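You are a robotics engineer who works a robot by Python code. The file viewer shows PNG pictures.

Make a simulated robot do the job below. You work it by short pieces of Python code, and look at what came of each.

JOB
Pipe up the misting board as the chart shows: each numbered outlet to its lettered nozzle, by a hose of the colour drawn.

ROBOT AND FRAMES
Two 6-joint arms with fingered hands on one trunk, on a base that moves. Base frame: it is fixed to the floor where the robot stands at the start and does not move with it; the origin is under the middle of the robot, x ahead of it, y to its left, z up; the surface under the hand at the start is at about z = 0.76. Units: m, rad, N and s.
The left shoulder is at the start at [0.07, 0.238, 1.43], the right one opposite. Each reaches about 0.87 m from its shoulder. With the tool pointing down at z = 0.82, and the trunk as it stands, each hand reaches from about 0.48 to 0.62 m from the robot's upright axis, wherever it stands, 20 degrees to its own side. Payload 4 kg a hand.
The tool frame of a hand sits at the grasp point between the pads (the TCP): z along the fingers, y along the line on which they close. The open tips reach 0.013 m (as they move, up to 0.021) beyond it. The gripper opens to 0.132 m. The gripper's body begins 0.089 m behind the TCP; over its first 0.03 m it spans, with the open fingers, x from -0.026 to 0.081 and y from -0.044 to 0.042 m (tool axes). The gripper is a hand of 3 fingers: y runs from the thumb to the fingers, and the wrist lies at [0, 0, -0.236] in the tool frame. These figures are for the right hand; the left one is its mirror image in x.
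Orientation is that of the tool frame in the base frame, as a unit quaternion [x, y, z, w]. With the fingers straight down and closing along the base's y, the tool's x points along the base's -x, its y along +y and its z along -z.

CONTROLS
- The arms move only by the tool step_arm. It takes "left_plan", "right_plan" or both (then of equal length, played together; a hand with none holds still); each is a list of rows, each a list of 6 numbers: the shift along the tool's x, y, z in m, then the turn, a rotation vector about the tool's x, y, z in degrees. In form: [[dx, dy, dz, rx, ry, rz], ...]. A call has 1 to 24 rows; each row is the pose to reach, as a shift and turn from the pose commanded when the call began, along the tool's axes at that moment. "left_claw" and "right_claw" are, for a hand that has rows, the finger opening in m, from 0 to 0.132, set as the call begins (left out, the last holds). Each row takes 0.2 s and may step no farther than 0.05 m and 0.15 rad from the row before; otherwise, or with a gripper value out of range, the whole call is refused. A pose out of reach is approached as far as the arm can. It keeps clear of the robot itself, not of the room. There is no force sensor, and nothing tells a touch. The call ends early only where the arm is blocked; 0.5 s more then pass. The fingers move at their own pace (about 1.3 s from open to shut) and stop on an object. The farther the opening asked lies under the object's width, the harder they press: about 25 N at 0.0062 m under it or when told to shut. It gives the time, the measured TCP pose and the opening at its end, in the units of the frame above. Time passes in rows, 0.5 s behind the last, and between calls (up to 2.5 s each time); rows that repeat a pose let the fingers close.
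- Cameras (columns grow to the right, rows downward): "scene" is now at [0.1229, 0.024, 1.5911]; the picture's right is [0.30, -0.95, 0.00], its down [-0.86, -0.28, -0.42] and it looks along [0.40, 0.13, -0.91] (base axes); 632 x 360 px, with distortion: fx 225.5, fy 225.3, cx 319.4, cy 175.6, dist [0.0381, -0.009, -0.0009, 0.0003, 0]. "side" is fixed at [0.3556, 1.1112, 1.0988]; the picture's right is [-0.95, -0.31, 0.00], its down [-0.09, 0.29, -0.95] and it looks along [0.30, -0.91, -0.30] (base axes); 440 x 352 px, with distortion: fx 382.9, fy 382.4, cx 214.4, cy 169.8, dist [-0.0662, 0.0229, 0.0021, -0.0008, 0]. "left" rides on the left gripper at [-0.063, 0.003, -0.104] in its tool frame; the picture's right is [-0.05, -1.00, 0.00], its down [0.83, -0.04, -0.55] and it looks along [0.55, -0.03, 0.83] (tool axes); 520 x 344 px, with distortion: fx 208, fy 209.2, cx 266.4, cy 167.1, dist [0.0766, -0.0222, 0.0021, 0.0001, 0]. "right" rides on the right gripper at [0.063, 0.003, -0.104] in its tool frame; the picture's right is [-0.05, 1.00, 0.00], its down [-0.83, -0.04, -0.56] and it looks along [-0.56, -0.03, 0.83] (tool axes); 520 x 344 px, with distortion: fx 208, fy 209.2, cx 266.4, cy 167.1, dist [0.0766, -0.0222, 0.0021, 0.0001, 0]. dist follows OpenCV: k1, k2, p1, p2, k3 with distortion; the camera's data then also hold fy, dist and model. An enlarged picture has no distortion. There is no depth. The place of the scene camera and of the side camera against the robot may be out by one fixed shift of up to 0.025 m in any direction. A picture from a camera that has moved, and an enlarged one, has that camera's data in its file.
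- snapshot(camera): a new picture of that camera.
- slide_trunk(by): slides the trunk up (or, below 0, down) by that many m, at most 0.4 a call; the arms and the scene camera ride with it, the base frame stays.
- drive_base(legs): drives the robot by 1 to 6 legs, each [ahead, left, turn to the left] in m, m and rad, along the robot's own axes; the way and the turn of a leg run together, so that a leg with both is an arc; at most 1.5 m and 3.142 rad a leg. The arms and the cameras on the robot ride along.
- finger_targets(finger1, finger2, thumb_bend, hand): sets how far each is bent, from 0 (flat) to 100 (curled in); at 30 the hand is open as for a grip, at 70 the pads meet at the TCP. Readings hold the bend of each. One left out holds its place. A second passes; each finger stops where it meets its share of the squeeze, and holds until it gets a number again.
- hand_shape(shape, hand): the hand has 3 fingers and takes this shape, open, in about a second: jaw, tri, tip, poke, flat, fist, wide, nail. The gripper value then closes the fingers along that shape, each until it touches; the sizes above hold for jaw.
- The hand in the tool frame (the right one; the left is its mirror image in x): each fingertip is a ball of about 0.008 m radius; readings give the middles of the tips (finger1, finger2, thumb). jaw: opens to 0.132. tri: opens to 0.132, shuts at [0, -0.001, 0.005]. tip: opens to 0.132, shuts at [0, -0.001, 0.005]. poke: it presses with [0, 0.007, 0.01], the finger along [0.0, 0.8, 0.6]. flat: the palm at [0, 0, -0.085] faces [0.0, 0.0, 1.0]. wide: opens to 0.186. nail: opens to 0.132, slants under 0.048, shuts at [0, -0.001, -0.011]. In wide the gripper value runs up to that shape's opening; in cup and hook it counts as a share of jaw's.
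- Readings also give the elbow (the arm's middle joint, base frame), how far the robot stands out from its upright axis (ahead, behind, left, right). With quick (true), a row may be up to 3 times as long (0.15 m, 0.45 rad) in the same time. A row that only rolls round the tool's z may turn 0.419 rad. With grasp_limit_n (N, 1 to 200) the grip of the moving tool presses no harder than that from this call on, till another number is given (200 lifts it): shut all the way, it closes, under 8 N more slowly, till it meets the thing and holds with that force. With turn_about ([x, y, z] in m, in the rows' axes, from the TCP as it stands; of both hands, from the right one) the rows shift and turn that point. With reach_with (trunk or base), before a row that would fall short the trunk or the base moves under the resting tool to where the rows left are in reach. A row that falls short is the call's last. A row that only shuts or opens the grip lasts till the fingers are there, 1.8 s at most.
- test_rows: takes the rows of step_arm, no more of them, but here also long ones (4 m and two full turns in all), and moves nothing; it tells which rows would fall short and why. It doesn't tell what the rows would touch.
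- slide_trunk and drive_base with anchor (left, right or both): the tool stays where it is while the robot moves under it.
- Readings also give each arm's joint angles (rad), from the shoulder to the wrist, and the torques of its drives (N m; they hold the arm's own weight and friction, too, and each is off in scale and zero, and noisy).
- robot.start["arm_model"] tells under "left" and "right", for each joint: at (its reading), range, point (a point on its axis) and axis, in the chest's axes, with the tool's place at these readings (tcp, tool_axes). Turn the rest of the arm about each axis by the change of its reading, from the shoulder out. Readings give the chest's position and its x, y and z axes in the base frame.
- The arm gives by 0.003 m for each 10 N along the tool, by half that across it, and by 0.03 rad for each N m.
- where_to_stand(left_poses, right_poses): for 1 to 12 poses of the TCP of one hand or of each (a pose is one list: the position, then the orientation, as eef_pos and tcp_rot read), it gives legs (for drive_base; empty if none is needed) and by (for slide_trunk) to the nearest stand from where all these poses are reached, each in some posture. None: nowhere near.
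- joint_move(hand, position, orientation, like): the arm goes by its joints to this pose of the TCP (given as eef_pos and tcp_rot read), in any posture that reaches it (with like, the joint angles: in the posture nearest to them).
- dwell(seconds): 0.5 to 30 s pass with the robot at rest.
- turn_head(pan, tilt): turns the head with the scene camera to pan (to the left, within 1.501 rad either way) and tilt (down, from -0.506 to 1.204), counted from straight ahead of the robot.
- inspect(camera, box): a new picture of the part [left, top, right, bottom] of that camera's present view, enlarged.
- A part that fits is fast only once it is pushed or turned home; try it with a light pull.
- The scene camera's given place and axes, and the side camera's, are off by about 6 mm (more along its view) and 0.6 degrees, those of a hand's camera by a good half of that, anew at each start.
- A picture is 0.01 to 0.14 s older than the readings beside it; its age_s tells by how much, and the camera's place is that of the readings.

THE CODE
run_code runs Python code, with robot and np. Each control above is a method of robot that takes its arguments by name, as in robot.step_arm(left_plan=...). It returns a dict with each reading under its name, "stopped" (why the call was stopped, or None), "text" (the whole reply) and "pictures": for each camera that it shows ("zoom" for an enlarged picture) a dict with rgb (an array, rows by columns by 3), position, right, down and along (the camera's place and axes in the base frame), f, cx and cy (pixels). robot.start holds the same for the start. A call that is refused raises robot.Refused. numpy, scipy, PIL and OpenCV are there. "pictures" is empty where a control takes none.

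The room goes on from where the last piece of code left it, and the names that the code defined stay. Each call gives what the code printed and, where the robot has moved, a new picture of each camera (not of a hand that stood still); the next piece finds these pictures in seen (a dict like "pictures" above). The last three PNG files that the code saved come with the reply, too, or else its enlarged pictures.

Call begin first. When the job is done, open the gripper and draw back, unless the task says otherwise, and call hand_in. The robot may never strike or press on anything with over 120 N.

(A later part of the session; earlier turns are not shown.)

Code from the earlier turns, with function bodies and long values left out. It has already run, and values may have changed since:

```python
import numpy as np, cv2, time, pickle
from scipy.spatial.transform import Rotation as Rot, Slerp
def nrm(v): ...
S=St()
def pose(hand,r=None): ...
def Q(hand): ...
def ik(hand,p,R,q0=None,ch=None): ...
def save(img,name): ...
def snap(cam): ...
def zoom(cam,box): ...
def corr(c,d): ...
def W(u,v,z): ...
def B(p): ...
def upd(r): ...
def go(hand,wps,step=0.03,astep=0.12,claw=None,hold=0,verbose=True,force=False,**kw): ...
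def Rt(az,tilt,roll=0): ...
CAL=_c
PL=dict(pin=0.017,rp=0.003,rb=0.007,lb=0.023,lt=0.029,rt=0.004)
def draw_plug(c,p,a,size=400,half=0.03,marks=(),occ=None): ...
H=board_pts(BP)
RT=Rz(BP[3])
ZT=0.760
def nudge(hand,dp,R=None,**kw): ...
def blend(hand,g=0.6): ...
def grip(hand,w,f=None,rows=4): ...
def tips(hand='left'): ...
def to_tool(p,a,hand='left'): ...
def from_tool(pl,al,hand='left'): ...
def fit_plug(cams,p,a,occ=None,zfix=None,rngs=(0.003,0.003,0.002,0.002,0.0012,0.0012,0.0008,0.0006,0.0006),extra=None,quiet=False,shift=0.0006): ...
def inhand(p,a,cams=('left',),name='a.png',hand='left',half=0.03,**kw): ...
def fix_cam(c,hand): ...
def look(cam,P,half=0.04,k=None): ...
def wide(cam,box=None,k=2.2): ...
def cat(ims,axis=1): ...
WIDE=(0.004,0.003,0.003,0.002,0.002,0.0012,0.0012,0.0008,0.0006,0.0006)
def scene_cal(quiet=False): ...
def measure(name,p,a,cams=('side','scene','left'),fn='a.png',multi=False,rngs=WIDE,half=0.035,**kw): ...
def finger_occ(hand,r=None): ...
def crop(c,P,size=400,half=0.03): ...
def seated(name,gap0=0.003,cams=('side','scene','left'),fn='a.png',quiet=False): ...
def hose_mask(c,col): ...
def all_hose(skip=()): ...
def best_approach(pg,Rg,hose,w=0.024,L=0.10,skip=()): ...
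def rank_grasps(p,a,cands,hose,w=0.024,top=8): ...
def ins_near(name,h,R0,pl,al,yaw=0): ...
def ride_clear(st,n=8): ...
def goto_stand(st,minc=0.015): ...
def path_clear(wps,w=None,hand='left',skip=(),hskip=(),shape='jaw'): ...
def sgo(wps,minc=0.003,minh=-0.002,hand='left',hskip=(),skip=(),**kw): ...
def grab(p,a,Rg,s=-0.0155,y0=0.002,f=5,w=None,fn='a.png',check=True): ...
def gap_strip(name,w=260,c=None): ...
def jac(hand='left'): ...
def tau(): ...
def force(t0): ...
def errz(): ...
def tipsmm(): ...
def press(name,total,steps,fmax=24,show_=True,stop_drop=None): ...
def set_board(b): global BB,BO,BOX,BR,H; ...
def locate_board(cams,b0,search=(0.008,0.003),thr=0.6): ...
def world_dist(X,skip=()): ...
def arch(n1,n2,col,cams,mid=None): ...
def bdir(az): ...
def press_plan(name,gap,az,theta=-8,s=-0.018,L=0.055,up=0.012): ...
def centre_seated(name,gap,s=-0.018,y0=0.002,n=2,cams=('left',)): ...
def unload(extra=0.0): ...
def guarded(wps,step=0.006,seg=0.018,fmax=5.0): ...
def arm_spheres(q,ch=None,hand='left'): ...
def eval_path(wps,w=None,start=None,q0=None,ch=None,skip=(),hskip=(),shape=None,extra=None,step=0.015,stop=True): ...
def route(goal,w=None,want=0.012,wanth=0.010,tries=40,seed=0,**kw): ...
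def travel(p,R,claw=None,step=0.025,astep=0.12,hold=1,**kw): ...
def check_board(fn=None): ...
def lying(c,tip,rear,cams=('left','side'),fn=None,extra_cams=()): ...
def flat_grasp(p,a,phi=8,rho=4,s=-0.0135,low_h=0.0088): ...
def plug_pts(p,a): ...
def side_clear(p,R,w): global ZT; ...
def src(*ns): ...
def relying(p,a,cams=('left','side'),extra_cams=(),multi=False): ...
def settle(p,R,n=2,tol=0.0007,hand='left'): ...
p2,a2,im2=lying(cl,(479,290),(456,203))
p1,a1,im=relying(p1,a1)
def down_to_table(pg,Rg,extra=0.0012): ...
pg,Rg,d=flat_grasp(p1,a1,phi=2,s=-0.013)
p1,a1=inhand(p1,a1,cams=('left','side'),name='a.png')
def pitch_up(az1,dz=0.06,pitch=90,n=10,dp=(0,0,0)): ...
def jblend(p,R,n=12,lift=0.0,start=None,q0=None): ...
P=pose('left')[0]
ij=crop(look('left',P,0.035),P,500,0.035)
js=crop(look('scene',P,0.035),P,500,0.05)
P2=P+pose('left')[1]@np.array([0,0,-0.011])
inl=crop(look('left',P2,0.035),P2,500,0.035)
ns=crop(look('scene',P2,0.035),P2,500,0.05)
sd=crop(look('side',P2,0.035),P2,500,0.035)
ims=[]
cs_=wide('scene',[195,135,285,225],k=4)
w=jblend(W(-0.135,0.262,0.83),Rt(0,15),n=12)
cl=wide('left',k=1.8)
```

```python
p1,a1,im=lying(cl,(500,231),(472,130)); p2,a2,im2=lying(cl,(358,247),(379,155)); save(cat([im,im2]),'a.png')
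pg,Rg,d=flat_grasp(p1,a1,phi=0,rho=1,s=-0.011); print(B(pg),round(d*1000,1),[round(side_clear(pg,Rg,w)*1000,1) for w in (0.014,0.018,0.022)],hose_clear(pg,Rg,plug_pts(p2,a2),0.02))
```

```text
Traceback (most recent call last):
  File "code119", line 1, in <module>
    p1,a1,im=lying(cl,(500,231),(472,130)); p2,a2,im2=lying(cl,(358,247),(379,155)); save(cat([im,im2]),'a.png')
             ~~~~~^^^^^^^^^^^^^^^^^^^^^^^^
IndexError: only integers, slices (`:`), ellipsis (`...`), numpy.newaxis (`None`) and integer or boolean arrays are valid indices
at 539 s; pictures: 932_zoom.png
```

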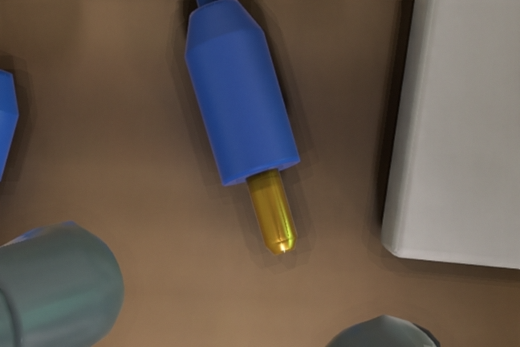

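```python
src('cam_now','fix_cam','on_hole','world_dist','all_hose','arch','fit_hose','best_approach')
import builtins,types
used=set()
for n,f in list(globals().items()):
    if isinstance(f,types.FunctionType) and f.__globals__ is globals():
        import dis
        def walk(co):
            for i in dis.get_instructions(co):
                if i.opname=='LOAD_GLOBAL': used.add(i.argval)
            for c_ in co.co_consts:
                if isinstance(c_,types.CodeType): walk(c_)
        walk(f.__code__)
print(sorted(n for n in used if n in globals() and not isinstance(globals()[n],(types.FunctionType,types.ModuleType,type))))
```

```text
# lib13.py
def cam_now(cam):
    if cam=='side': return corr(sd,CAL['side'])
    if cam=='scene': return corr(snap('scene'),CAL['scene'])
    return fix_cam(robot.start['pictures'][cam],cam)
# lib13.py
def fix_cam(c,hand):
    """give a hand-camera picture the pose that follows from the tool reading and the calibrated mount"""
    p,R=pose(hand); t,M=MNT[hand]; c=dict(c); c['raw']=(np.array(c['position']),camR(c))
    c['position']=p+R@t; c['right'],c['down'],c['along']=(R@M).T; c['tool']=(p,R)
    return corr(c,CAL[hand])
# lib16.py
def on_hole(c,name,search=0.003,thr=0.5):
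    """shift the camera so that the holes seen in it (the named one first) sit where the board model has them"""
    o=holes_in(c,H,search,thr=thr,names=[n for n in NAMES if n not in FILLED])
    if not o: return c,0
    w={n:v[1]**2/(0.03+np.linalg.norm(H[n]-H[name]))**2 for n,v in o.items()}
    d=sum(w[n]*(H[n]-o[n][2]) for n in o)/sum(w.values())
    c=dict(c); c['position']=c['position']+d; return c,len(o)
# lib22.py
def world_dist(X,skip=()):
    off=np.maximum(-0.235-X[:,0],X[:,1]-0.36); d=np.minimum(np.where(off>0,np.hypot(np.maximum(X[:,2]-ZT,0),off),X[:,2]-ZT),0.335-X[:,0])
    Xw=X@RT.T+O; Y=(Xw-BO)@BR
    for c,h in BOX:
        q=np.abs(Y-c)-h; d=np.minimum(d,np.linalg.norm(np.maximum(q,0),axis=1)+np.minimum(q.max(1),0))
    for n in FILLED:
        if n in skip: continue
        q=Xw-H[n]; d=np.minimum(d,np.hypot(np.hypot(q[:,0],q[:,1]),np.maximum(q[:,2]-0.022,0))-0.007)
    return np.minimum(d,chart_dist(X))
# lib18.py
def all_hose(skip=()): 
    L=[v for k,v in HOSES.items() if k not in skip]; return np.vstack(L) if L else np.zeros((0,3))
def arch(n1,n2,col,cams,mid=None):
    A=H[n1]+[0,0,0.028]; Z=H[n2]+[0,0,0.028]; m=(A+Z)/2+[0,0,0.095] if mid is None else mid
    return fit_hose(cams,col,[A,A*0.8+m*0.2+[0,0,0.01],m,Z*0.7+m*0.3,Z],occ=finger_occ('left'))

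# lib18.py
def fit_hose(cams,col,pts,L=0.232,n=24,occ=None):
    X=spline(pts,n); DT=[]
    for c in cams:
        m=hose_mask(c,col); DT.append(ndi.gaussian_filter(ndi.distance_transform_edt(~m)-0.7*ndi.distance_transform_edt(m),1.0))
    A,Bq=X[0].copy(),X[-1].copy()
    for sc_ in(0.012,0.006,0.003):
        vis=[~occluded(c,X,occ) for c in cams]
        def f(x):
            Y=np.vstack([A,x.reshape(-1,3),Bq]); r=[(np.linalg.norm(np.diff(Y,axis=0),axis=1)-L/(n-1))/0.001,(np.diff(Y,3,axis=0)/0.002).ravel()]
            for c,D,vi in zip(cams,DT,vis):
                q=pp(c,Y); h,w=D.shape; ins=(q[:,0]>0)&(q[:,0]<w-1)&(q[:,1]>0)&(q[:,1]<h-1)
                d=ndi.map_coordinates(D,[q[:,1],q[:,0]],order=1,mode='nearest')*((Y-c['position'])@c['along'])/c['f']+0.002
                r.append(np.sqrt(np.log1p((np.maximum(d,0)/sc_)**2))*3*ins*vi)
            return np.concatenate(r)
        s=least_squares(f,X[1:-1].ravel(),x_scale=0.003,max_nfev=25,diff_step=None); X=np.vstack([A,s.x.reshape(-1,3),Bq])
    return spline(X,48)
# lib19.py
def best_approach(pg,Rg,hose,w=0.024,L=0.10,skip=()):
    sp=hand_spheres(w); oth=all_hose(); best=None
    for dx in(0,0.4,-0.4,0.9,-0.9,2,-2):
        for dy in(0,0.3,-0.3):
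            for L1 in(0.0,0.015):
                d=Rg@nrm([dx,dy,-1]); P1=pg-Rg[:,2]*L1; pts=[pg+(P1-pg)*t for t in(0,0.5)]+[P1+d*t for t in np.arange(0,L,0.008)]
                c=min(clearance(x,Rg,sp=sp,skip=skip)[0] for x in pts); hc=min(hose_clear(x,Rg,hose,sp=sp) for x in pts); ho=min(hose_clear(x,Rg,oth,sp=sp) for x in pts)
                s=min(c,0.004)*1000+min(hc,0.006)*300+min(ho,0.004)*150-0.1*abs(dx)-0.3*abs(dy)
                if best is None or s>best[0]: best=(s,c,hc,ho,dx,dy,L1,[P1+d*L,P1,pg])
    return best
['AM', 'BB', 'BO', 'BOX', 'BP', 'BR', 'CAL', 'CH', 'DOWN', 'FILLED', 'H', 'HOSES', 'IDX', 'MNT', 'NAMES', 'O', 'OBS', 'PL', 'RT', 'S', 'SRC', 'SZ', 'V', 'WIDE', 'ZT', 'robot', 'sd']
at 539 s; pictures: none, as the robot has not moved
```

```python
SIDE0=robot.start['pictures']['side']
def cam_now(cam):
    if cam=='side': return corr(SIDE0,CAL['side'])
    if cam=='scene': return corr(snap('scene'),CAL['scene'])
    return fix_cam(robot.start['pictures'][cam],cam)
p1,a1,im=lying(cl,(500,231),(472,130)); p2,a2,im2=lying(cl,(358,247),(379,155)); save(cat([im,im2]),'a.png')
pg,Rg,d=flat_grasp(p1,a1,phi=0,rho=1,s=-0.011); print(B(pg),round(d*1000,1),[round(side_clear(pg,Rg,w)*1000,1) for w in (0.014,0.018,0.022)],hose_clear(pg,Rg,plug_pts(p2,a2),0.02))
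```

```text
score 6.77 plug B [-0.1123  0.2526  0.7707] axis [-0.928 -0.334  0.167] inl [(59, 65), (66, 67)] shift [[0.6, -0.5]]
score 5.88 plug B [-0.124   0.3075  0.7671] axis [-0.959  0.283 -0.008] inl [(41, 46), (69, 69)] shift [[0.7, -0.5]]
[-0.102   0.2562  0.774 ] 0.2 [np.float64(-2.0), np.float64(-3.1), np.float64(-5.0)] 0.0044753914936709206
at 539 s; pictures: a.png
```

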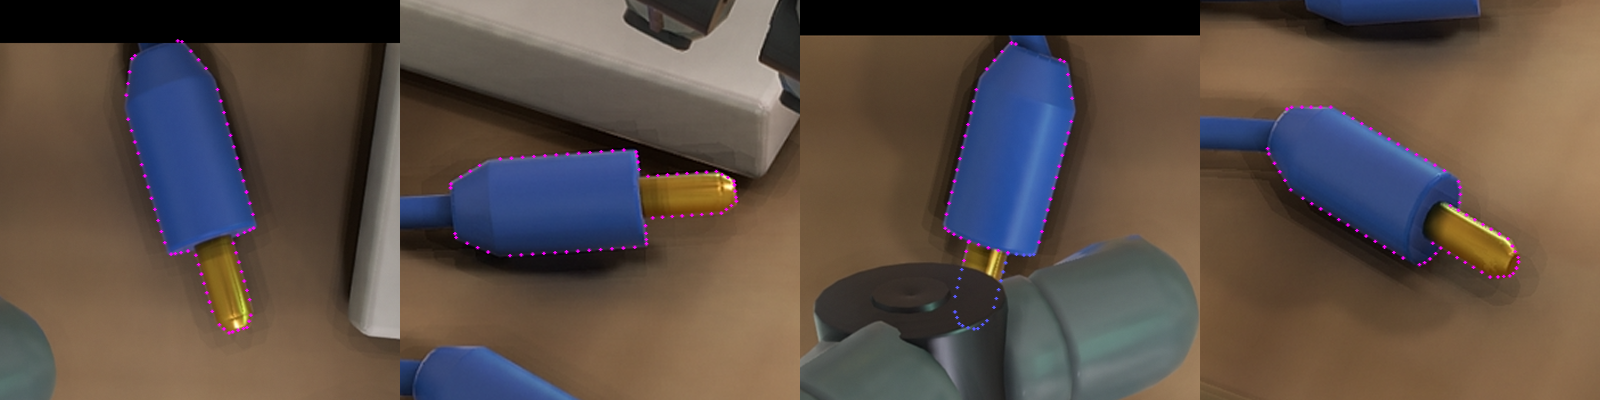

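```python
ps=pg+Rg[:,1]*0.0065+[0,0,0.002]
print(side_clear(ps,Rg,0.02),hose_clear(ps,Rg,plug_pts(p2,a2),0.02))
travel(ps+[0,0,0.025],Rg,claw=0.020,hold=3); print(settle(ps+[0,0,0.025],Rg),tipsmm())
nudge('left',[0,0,-0.025],step=0.005,hold=2)
nudge('left',Rg[:,1]*0.011+RT@np.array([-0.002,0,0]),step=0.003,hold=2)
nudge('left',-Rg[:,1]*0.003,step=0.003,hold=1)
nudge('left',[0,0,0.02],step=0.006,hold=3)
p1,a1,im=relying(p1+Rg[:,1]*0.012,a1,multi=True); save(im,'a.png')
pg,Rg,d=flat_grasp(p1,a1,phi=0,rho=1,s=-0.011); print(B(pg),round(d*1000,1),[round(side_clear(pg,Rg,w)*1000,1) for w in (0.014,0.018,0.022)])
```

```text
0.0017220198305749664 0.0015837798855218113
route try 0 clear 13.5 hoses 343.5 qc 0.00 [ 0.26  0.11  0.    1.4   0.09 -1.66  1.9 ]
left B [-0.1048  0.2601  0.8002] err mm [-0.6 -2.2 -1. ] deg [ 0.    0.13 -0.13] w 0.0206 q [ 0.24  0.11  0.    1.42  0.09 -1.66  1.9 ]
[0.4688 1.7241 0.7405] [[-11.7, 17.9, 5.0], [11.8, 17.7, 4.4], [1.1, -19.6, 4.2]]
left B [-0.1034  0.2621  0.7771] err mm [-0.4 -1.2 -1.4] deg [ 0.    0.13 -0.13] w 0.0206 q [ 0.25  0.1   0.    1.33  0.09 -1.59  1.9 ]
left B [-0.1092  0.2727  0.7788] err mm [-0.5 -1.   0.1] deg [ 0.    0.13 -0.13] w 0.0206 q [ 0.23  0.13  0.    1.36  0.11 -1.6   1.89]
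left B [-0.1091  0.2694  0.778 ] err mm [-1.4 -1.5 -0.6] deg [ 0.    0.13 -0.13] w 0.0206 q [ 0.23  0.13  0.    1.36  0.11 -1.6   1.9 ]
left B [-0.1082  0.2696  0.7961] err mm [-0.5 -1.3 -2.5] deg [ 0.    0.13 -0.13] w 0.0206 q [ 0.23  0.13  0.    1.42  0.11 -1.66  1.9 ]
score 5.69 plug B [-0.115   0.2651  0.7695] axis [-0.968 -0.201  0.151] inl [(60, 70), (31, 40)] shift [[-0.7, 0.9]]
[-0.1042  0.2672  0.774 ] 1.2 [np.float64(6.4), np.float64(4.6), np.float64(2.8)]
at 549 s; pictures: scene, left, side, a.png
```

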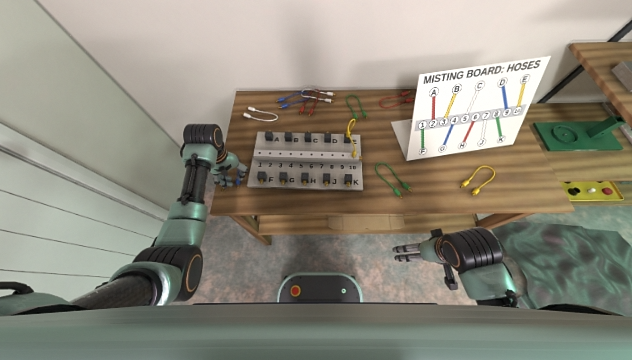

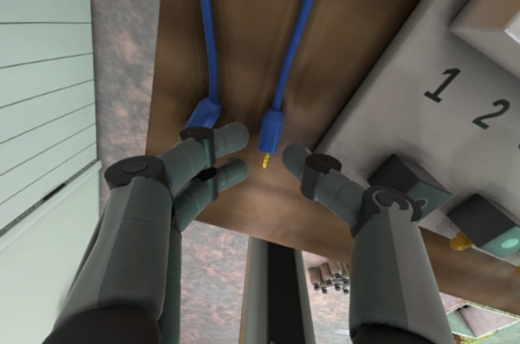

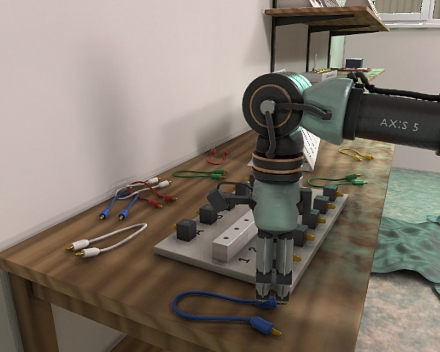

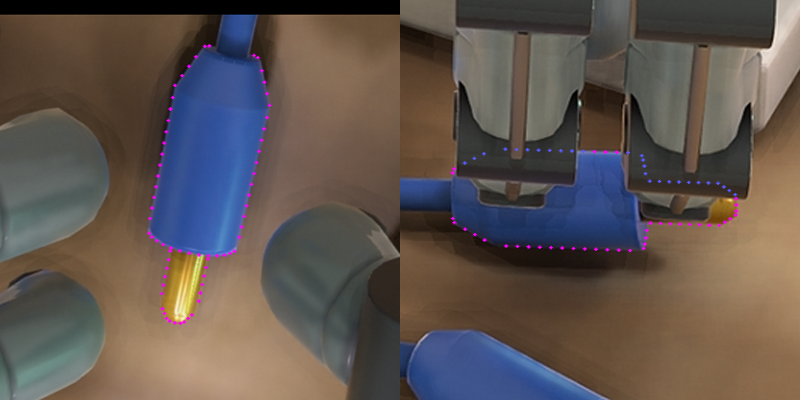

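```python
def table_view(p,a):
    """the lying plug in the tool frame while the nails stand on the table"""
    oc=finger_occ('left'); cl=look('left',p-a*0.008,0.03); a_=a.copy(); zt=min(tips('left')[:,2])-0.0094
    def ex(P,A): return [(min((P-A*0.022)[2],P[2])-0.007*np.sqrt(max(0,1-A[2]**2))-(ZT*0.5+zt*0.5-0.0003))/0.0003,(A[2]-a_[2])/0.04]
    p,a=fit_plug([cl],p,a,occ=oc,rngs=WIDE,extra=ex,quiet=True); pl,al=to_tool(p,a)
    return p,a,pl,al,draw_plug(cl,p,a,400,occ=oc)
def pinch_flat(p,a,s=-0.011,phi=0,rho=1,f=8,extra=0.0015,w=None):
    pg,Rg,d=flat_grasp(p,a,phi=phi,rho=rho,s=s)
    go('left',(pg+[0,0,0.012],Rg),step=0.008,hold=2,claw=w,verbose=False); settle(pg+[0,0,0.012],Rg)
    nudge('left',[0,0,-0.012-extra],step=0.004,hold=3,verbose=False)
    for i in range(3):
        p,a,pl,al,im=table_view(p,a); m=pl+al*s
        print('tips z',B(tips('left'))[:,2],'lag',round(errz()*1000,1),'grip point in tool',np.round(m*1000,1),'a',np.round(al,2),S.inl)
        if (abs(m[0])<0.0006 and abs(m[1]+0.0007)<0.002) or i==2: break
        Rm=pose('left')[1]; dp=Rm@np.array([m[0],m[1]+0.0007,0]); dp[2]=0
        pc,Rc=S.cmd['left']; up=np.array([0,0,0.003+extra])
        go('left',[(pc+up,Rc),(pc+up+dp,Rc),(pc+up+dp,Rc),(pc+dp,Rc)],step=0.005,hold=3,verbose=False)
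    grip('left',0,f=f,rows=7)
    p,a,pl,al,im2=table_view(p,a); S.pl,S.al=pl,al; print('held: grip point',np.round((pl+al*s)*1000,1),'a',np.round(al,2),'tips z',B(tips('left'))[:,2])
    return p,a,[im,im2]
p1,a1,ims=pinch_flat(p1,a1)
blend('left',0.7)
nudge('left',[0,0,0.010],step=0.004,hold=1,verbose=False); print(tipsmm())
ims.append(crop(look('left',from_tool(S.pl,S.al)[0],0.03),from_tool(S.pl-S.al*0.006,S.al)[0],400))
ims.append(crop(look('side',from_tool(S.pl,S.al)[0],0.03),from_tool(S.pl-S.al*0.006,S.al)[0],400))
save(cat(ims),'a.png')
```

```text
tips z [0.7713 0.772  0.7716] lag 2.3 grip point in tool [0.  1.4 7. ] a [ 0.99  0.   -0.15] [(52, 68)]
tips z [0.7689 0.7696 0.7692] lag -0.1 grip point in tool [-1.4 -1.1  5.9] a [ 0.99 -0.   -0.14] [(50, 70)]
tips z [0.7707 0.7715 0.771 ] lag 1.7 grip point in tool [ 0.7 -1.2  6.6] a [ 0.99 -0.   -0.16] [(50, 68)]
grip 0.0106 [68.0, 68.0, 66.0] [[-11.8, 12.6, 5.2], [12.5, 12.6, 5.0], [-0.4, -14.0, 3.9]]
held: grip point [ 1.3 -1.3  6.3] a [ 0.99 -0.01 -0.15] tips z [0.7694 0.7698 0.7704]
[[-11.8, 12.6, 5.2], [12.5, 12.6, 5.0], [-0.4, -14.0, 3.9]]
at 559 s; pictures: scene, left, side, a.png
```

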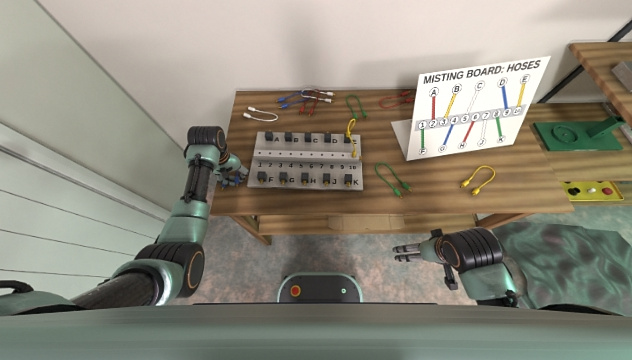

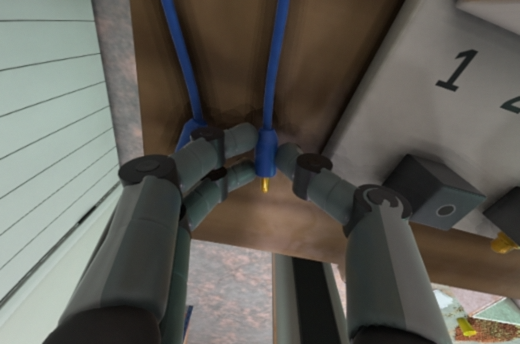

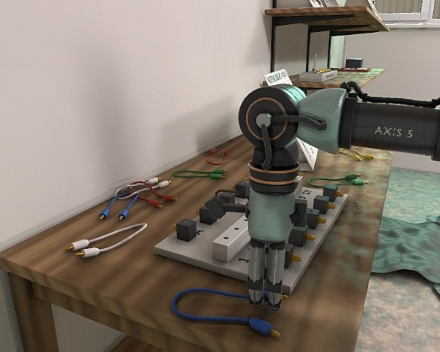

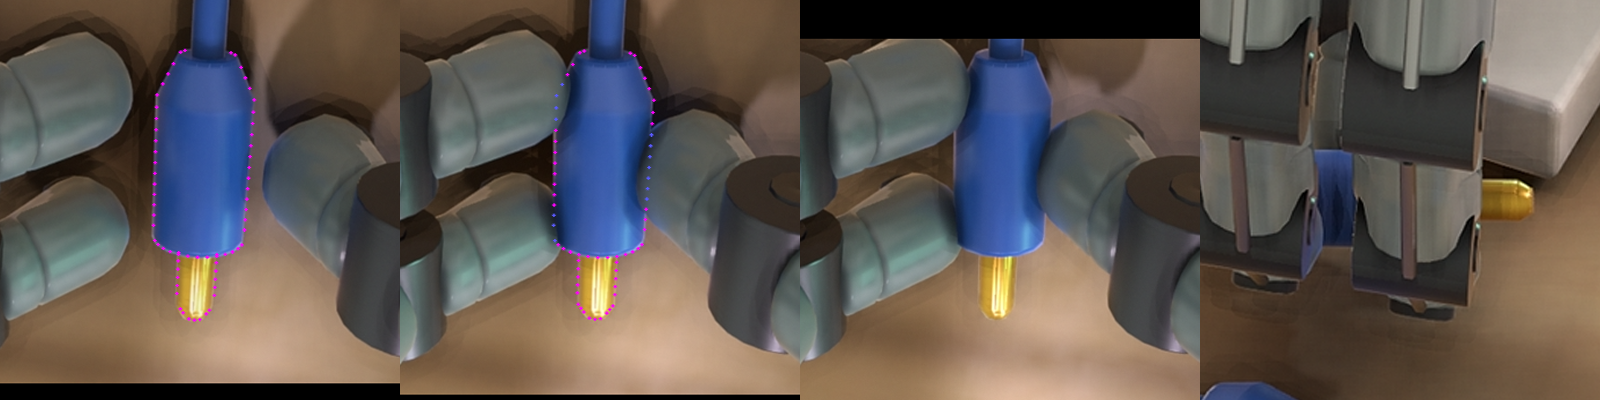

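```python
HB=[215,105,315,205]
def hv(): 
    c=zoom('left',[190,100,345,202]); return c['rgb'][:,110:410]
ims=[hv()]
upd(robot.dwell(seconds=5)); ims.append(hv()); print(tipsmm(),S.r['left_width'])
p0,R0=S.cmd['left']
for pit,dz in[(15,0.008),(30,0.016)]:
    if S.r['left_width']<0.009: break
    go('left',(p0+[0,0,dz]+RT@np.array([-0.3*dz,0,0]),Rt(8,pit)),step=0.008,astep=0.08,hold=1,verbose=False); ims.append(hv()); print(pit,tipsmm(),S.r['left_width'])
save(cat(ims),'a.png')
```

```text
[[-11.8, 12.6, 5.2], [12.5, 12.6, 5.0], [-0.4, -14.0, 3.9]] 0.0107
15 [[-11.8, 12.6, 5.2], [12.5, 12.6, 5.0], [-0.4, -14.0, 3.9]] 0.0107
30 [[-11.8, 12.6, 5.2], [12.5, 12.6, 5.0], [-0.4, -14.0, 3.9]] 0.0107
at 568 s; pictures: scene, left, side, a.png
```

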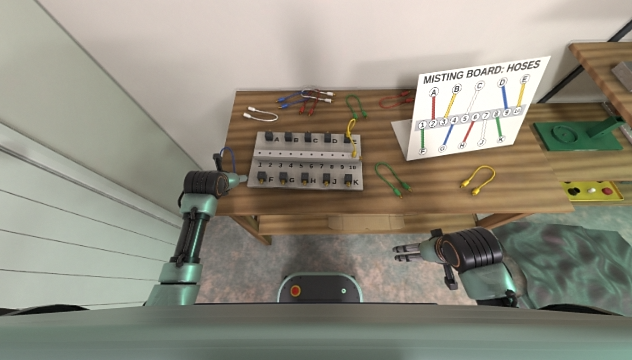

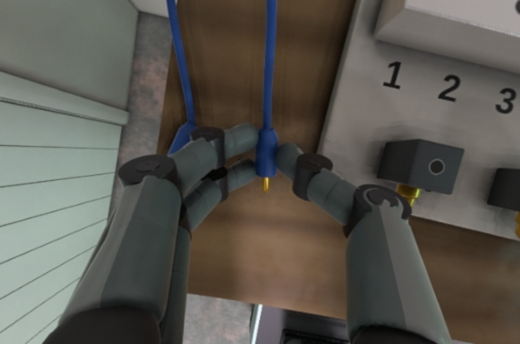

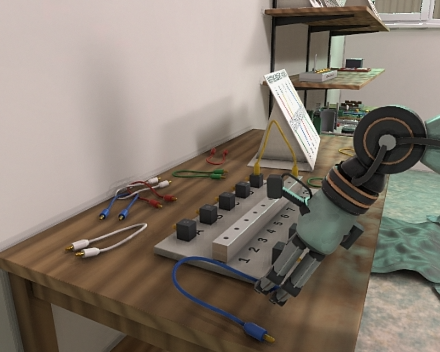

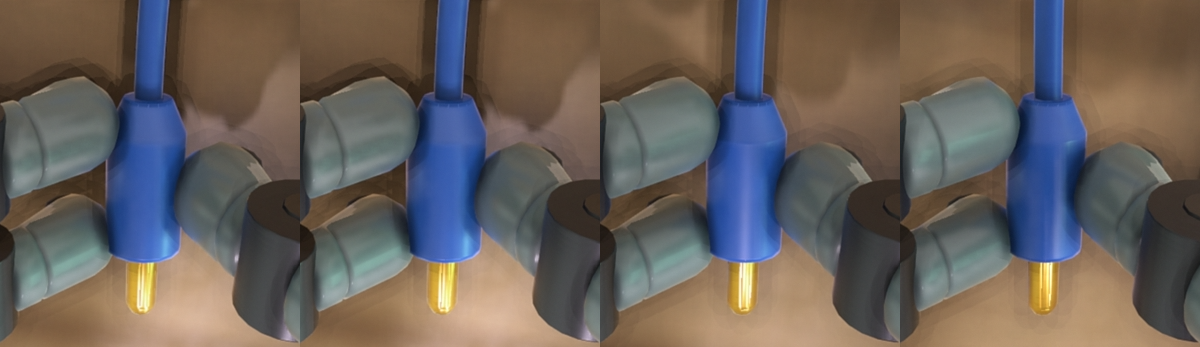

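```python
mid=(W(-0.13,0.268,0.812),Rt(0,45)); qm=ik('left',*mid,Q('left'),None)[0]
w=[mid]+jblend(W(-0.15,0.262,0.845),Rt(-3,95),n=10,start=mid,q0=qm)
print([round(clearance(p,R,0.012)[0]*1000) for p,R in w])
ims=[]
for part in (w[:1],w[1:5],w[5:8],w[8:]):
    go('left',part,step=0.01,astep=0.08,hold=1,verbose=False); ims.append(hv()); print(tipsmm(),S.r['left_width'])
    if S.r['left_width']<0.009: break
save(cat(ims),'a.png')
```

```text
[29, 28, 28, 29, 32, 35, 40, 40, 36, 34, 36]
[[-11.8, 12.6, 5.2], [12.5, 12.6, 5.0], [-0.4, -14.0, 3.9]] 0.0107
[[-12.9, 11.7, 5.7], [11.3, 10.6, 4.0], [1.1, -15.4, 4.9]] 0.009
[[-11.9, 11.4, 5.3], [12.2, 12.0, 4.2], [0.3, -13.8, 4.8]] 0.0097
[[-11.9, 11.4, 5.3], [12.2, 12.0, 4.2], [0.3, -13.8, 4.8]] 0.0097
at 577 s; pictures: scene, left, side, a.png
```

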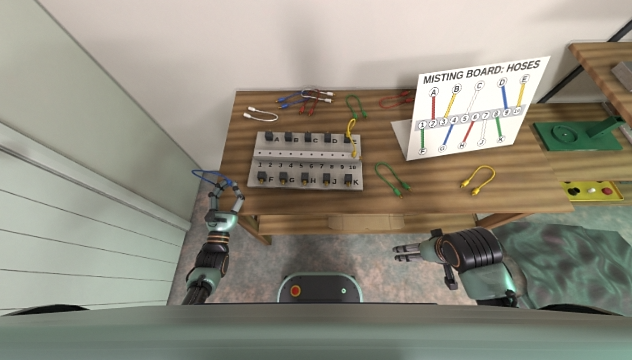

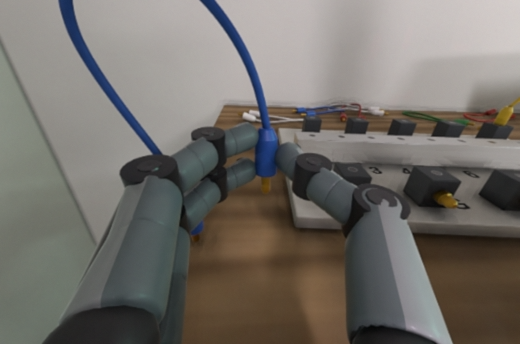

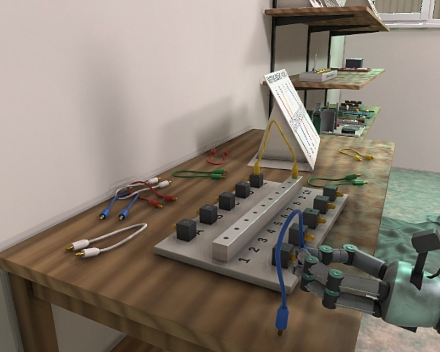

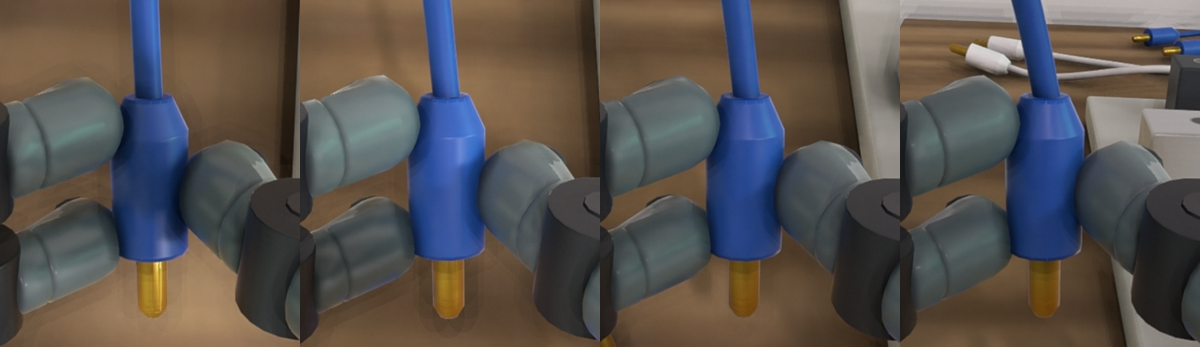

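```python
p,a=from_tool(S.pl,S.al); p,a=inhand(p,a,cams=('left','side'),name=None,rngs=WIDE)
pi_,Ri=ins_near('F',0.03,pose('left')[1],S.pl,S.al,yaw=0); print(B(pi_),Ri[:,2]@RT,Ri[:,1]@RT)
print([np.round(np.array(clearance(ins_near('F',h,pose('left')[1],S.pl,S.al)[0],Ri,0.011))*[1000,1],1) for h in (0.01,0,-0.003,-0.006)])
p0,R0=S.cmd['left']
go('left',[(np.r_[p0[:2],pi_[2]+0.012],R0),(pi_+[0,0,0.012],Ri),(pi_-[0,0,0.018],Ri)],step=0.008,astep=0.06,hold=3); print(tipsmm())
scene_cal(quiet=True)
p,a=from_tool(S.pl,S.al); p,a,e=measure('F',p,a,cams=('side','left','scene'))
```

```text
plug B [-0.1453  0.2604  0.8325] axis [-0.114 -0.033 -0.993] inl [(34, 49), (4, 16)] shift [[-0.2, 0.1]]
tool p [11.9 -1.7  4.6] a [ 0.9795 -0.0414 -0.1973] theta 101.4 z at x=0: 7.0
tips s [-24.   -0.2 -10.9] r [12.7 13.7 12.8]
[-0.1018  0.1777  0.861 ] [ 0.9788 -0.0548  0.1973] [0.0475 0.998  0.0414]
[array([11.4, 59. ]), array([ 1.4, 59. ]), array([-1.6, 59. ]), array([-4.6, 59. ])]
left B [-0.103   0.176   0.8398] err mm [-1.2 -1.7 -3.2] deg [0.   0.03 0.2 ] w 0.01 q [-0.18 -0.05  0.    1.05 -0.08  0.9   1.54]
[[-11.9, 11.4, 5.3], [12.2, 12.0, 4.2], [0.3, -13.8, 4.8]]
plug B [-0.0957  0.1763  0.8294] axis [-0.008 -0.007 -1.   ] inl [(10, 16), (33, 50), (24, 39)] shift [[-0.0, -0.0], [0.1, 0.1]]
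tip-hole mm [-0.75  0.01  9.28] tilt 0.6 holes [1, 1, 8]
at 584 s; pictures: scene, left, side, a.png
```

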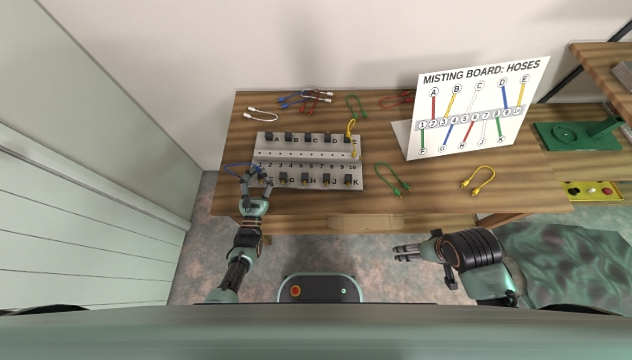

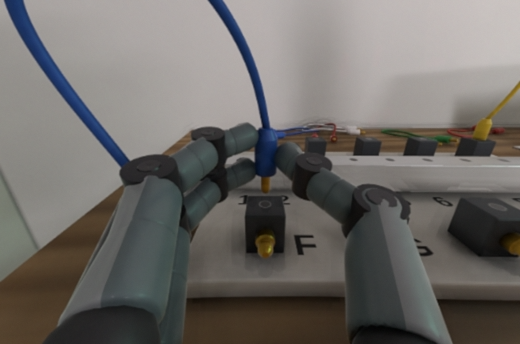

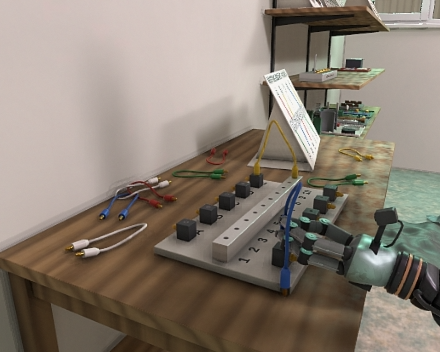

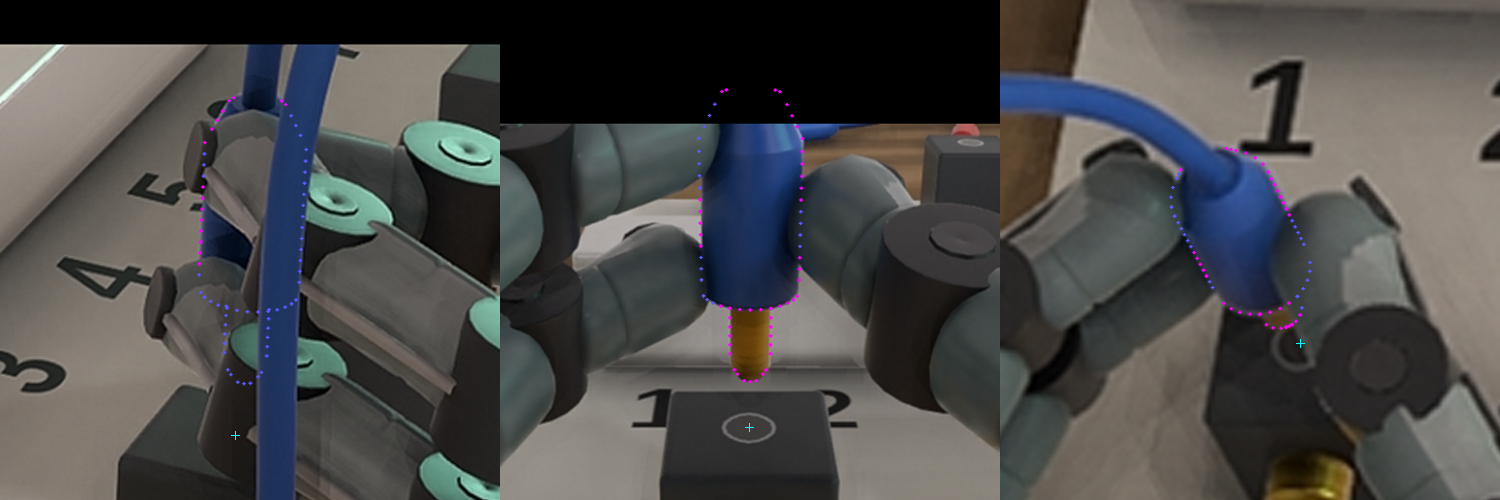

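```python
def aim(name,p,a,h,at=None,step=0.003,hold=3,gain=1.0):
    """bring the pin tip to h over the hole with the plug's axis along at (default: unchanged)"""
    tip=p+a*PL['pin']; M=np.eye(3)
    if at is not None:
        at=nrm(at); ax=np.cross(a,at); s=np.linalg.norm(ax); M=Rot.from_rotvec(ax/max(s,1e-9)*np.arcsin(min(s,1))).as_matrix()
    pm,Rm=pose('left'); pc,Rc=S.cmd['left']; tgt=H[name]+[0,0,h]; tgt=tip+(tgt-tip)*[gain,gain,1]
    go('left',(pc+(tgt+M@(pm-tip))-pm,M@Rc),step=step,astep=0.04,hold=hold,verbose=False)
    a2=M@a; return tgt-a2*PL['pin'],a2
S.pl,S.al=to_tool(p,a)
at=RT@nrm([-0.06,0,-1])
p,a=aim('F',p,a,0.002,at)
p,a,e=measure('F',p,a,cams=('left','scene','side')); print(tipsmm(),clearance(*pose('left'),0.011))
```

```text
plug B [-0.0949  0.1766  0.8223] axis [-0.064  0.01  -0.998] inl [(37, 50), (35, 39), (0, 10)] shift [[-0.0, -0.0], [0.0, 0.0]]
tip-hole mm [-0.78  0.52  2.22] tilt 3.7 holes [2, 8, 0]
[[-11.9, 11.4, 5.3], [12.2, 12.0, 4.2], [0.3, -13.8, 4.8]] (np.float64(0.009673973502078301), 16)
at 585 s; pictures: scene, left, side, a.png
```

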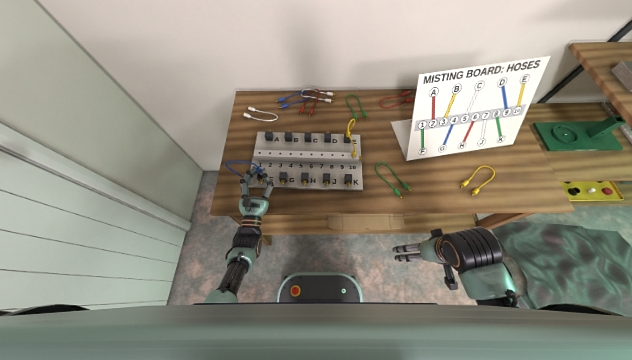

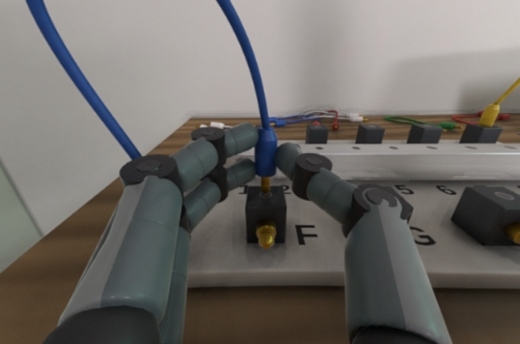

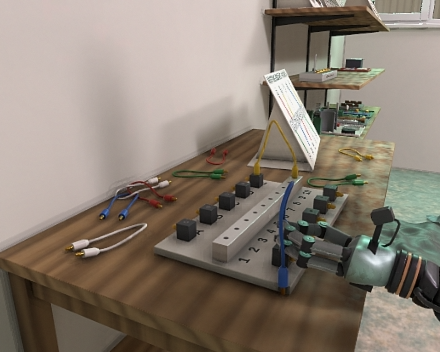

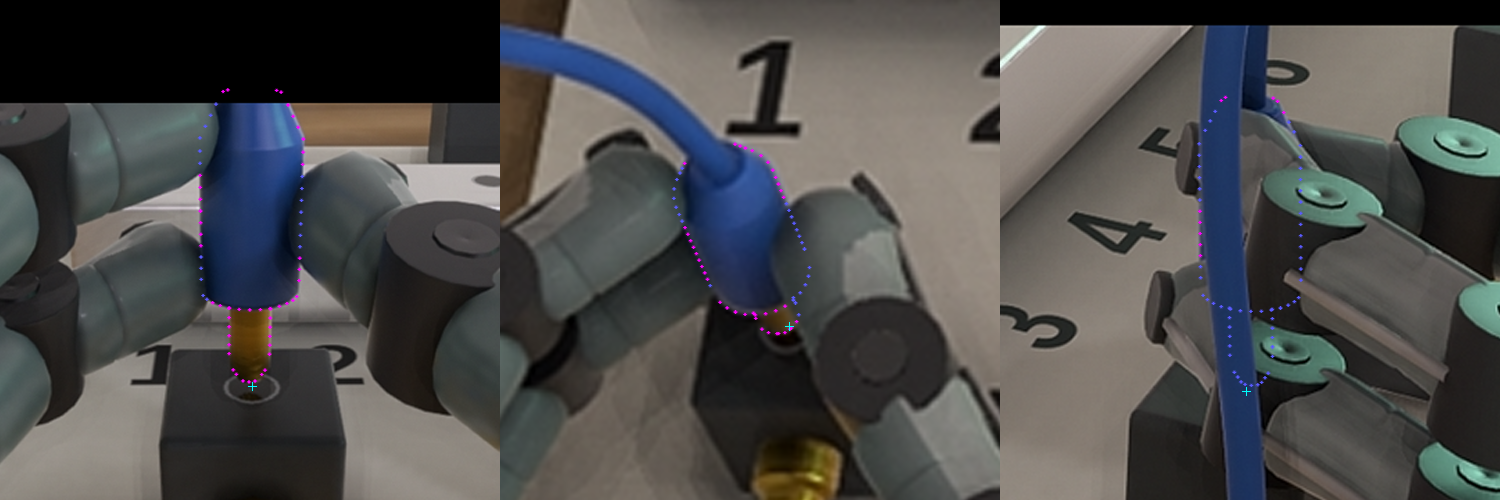

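```python
ims=[]
nudge('left',RT@np.array([0.0002,-0.0006,-0.0045]),step=0.002,hold=3,verbose=False); ims.append(hv()); print(tipsmm(),errz())
nudge('left',[0,0,-0.0025],step=0.0015,hold=3,verbose=False); ims.append(hv()); print(tipsmm(),errz())
nudge('left',[0,0,-0.0025],step=0.0015,hold=3,verbose=False); ims.append(hv()); print(tipsmm(),errz())
save(cat(ims),'b.png')
g,p,a=seated('F',0.007,cams=('left','scene'))
```

```text
[[-11.9, 11.4, 5.3], [12.2, 12.0, 4.2], [0.3, -13.8, 4.8]] -0.002734991523854702
[[-11.9, 11.4, 5.3], [12.2, 12.0, 4.2], [0.3, -13.8, 4.8]] -0.001534991523854723
[[-11.9, 11.4, 5.3], [12.2, 12.0, 4.2], [0.3, -13.8, 4.8]] -0.001234991523854756
F gap mm 9.32 axis [-0.043  0.017 -0.999] xy [ 0.6 -0.6] [(23, 42), (30, 31)]
at 589 s; pictures: scene, left, side, b.png, a.png
```

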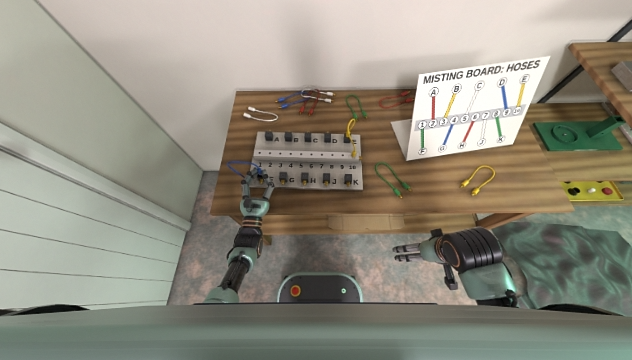

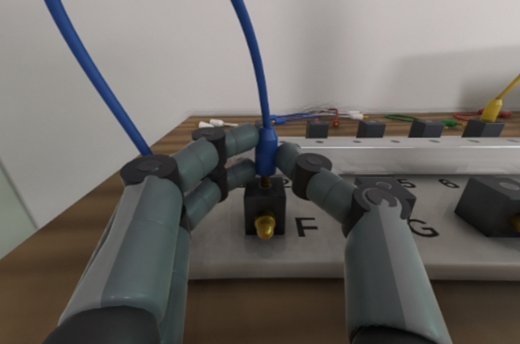

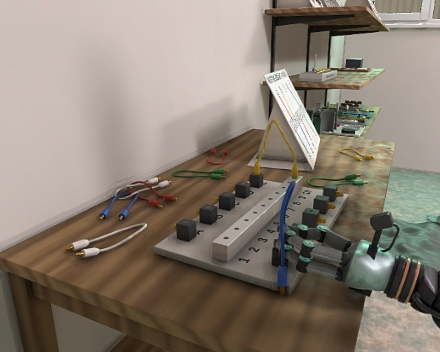

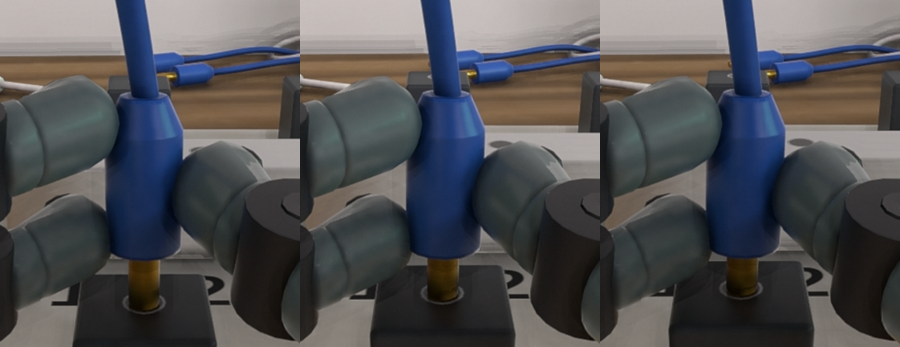

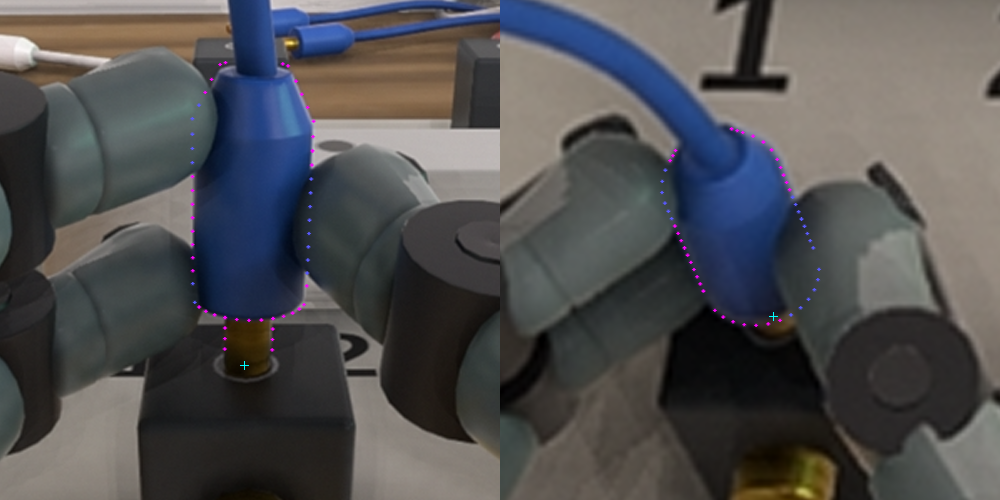

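```python
ims=[]
nudge('left',[0,0,-0.0028],step=0.0015,hold=3,verbose=False); ims.append(hv()); print(tipsmm(),errz())
grip('left',0.015,rows=4); ims.append(hv())
grip('left',0.020,rows=4); ims.append(hv())
save(cat(ims),'b.png')
g,p,a=seated('F',0.007,cams=('left','scene'))
```

```text
[[-11.9, 11.4, 5.3], [12.2, 12.0, 4.2], [0.3, -13.8, 4.8]] -0.001334991523854745
grip 0.0131 [66.0, 66.0, 66.0] [[-12.7, 14.6, 5.0], [11.4, 14.4, 4.8], [0.7, -15.7, 3.9]]
grip 0.0189 [64.0, 64.0, 64.0] [[-12.6, 18.1, 5.9], [11.7, 17.9, 3.7], [0.4, -18.7, 4.0]]
F gap mm 6.21 axis [-0.018 -0.013 -1.   ] xy [0.6 0.2] [(44, 53), (49, 51)]
at 594 s; pictures: scene, left, side, b.png, a.png
```

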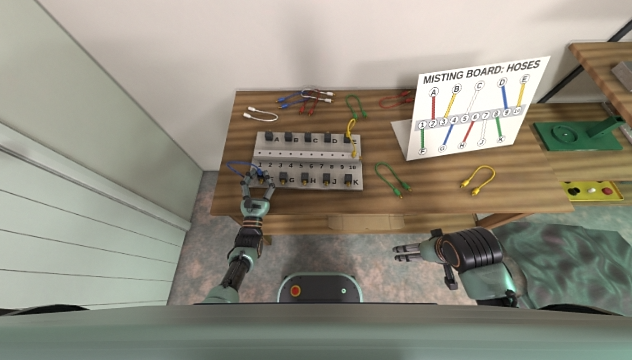

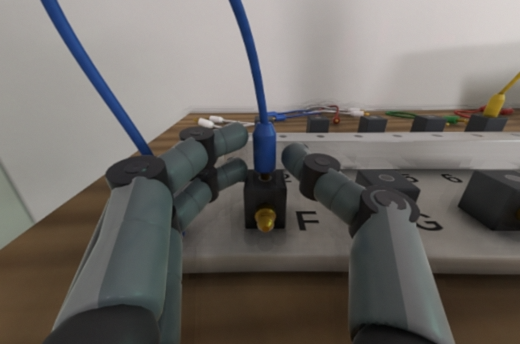

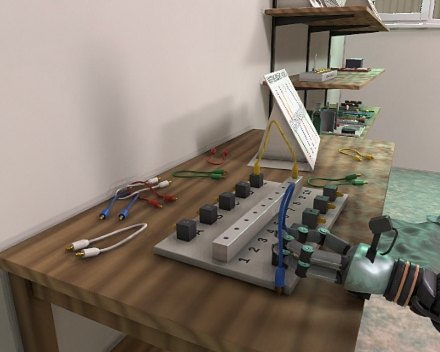

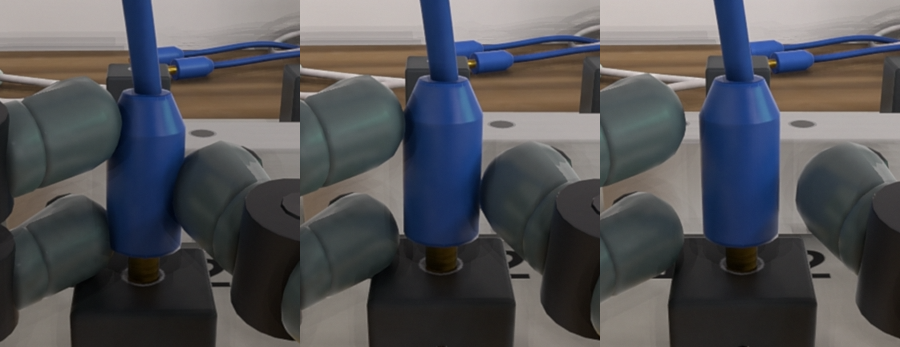

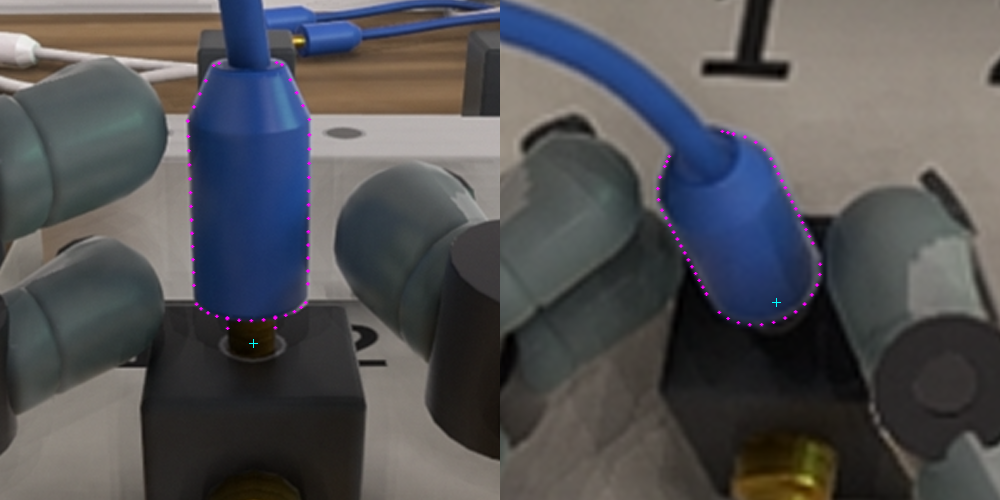

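```python
grip('left',0.026,rows=3); blend('left',0.5)
p0,R0=S.cmd['left']; back=-nrm(R0[:,2]*[1,1,0])
print(guarded((p0+back*0.045+[0,0,0.006],R0),step=0.008,seg=0.023))
go('left',(p0+back*0.06+[0,0,0.03],R0),step=0.015,hold=2)
cd=wide('side',[215,180,345,305],k=3.5); cl=wide('left',k=1.3)
save(cat([cd['rgb'],cl['rgb']]),'a.png')
```

```text
grip 0.0247 [62.0, 62.0, 62.0] [[-12.3, 22.2, 6.1], [11.9, 20.1, 5.8], [0.3, -22.2, 4.8]]
0.0028254349200367217
left B [-0.1606  0.1807  0.8506] err mm [-1.2  0.1 -1.7] deg [0.07 0.04 0.09] w 0.0247 q [-0.4  -0.05  0.    1.31 -0.1   0.8   1.56]
at 599 s; pictures: scene, left, side, a.png
```

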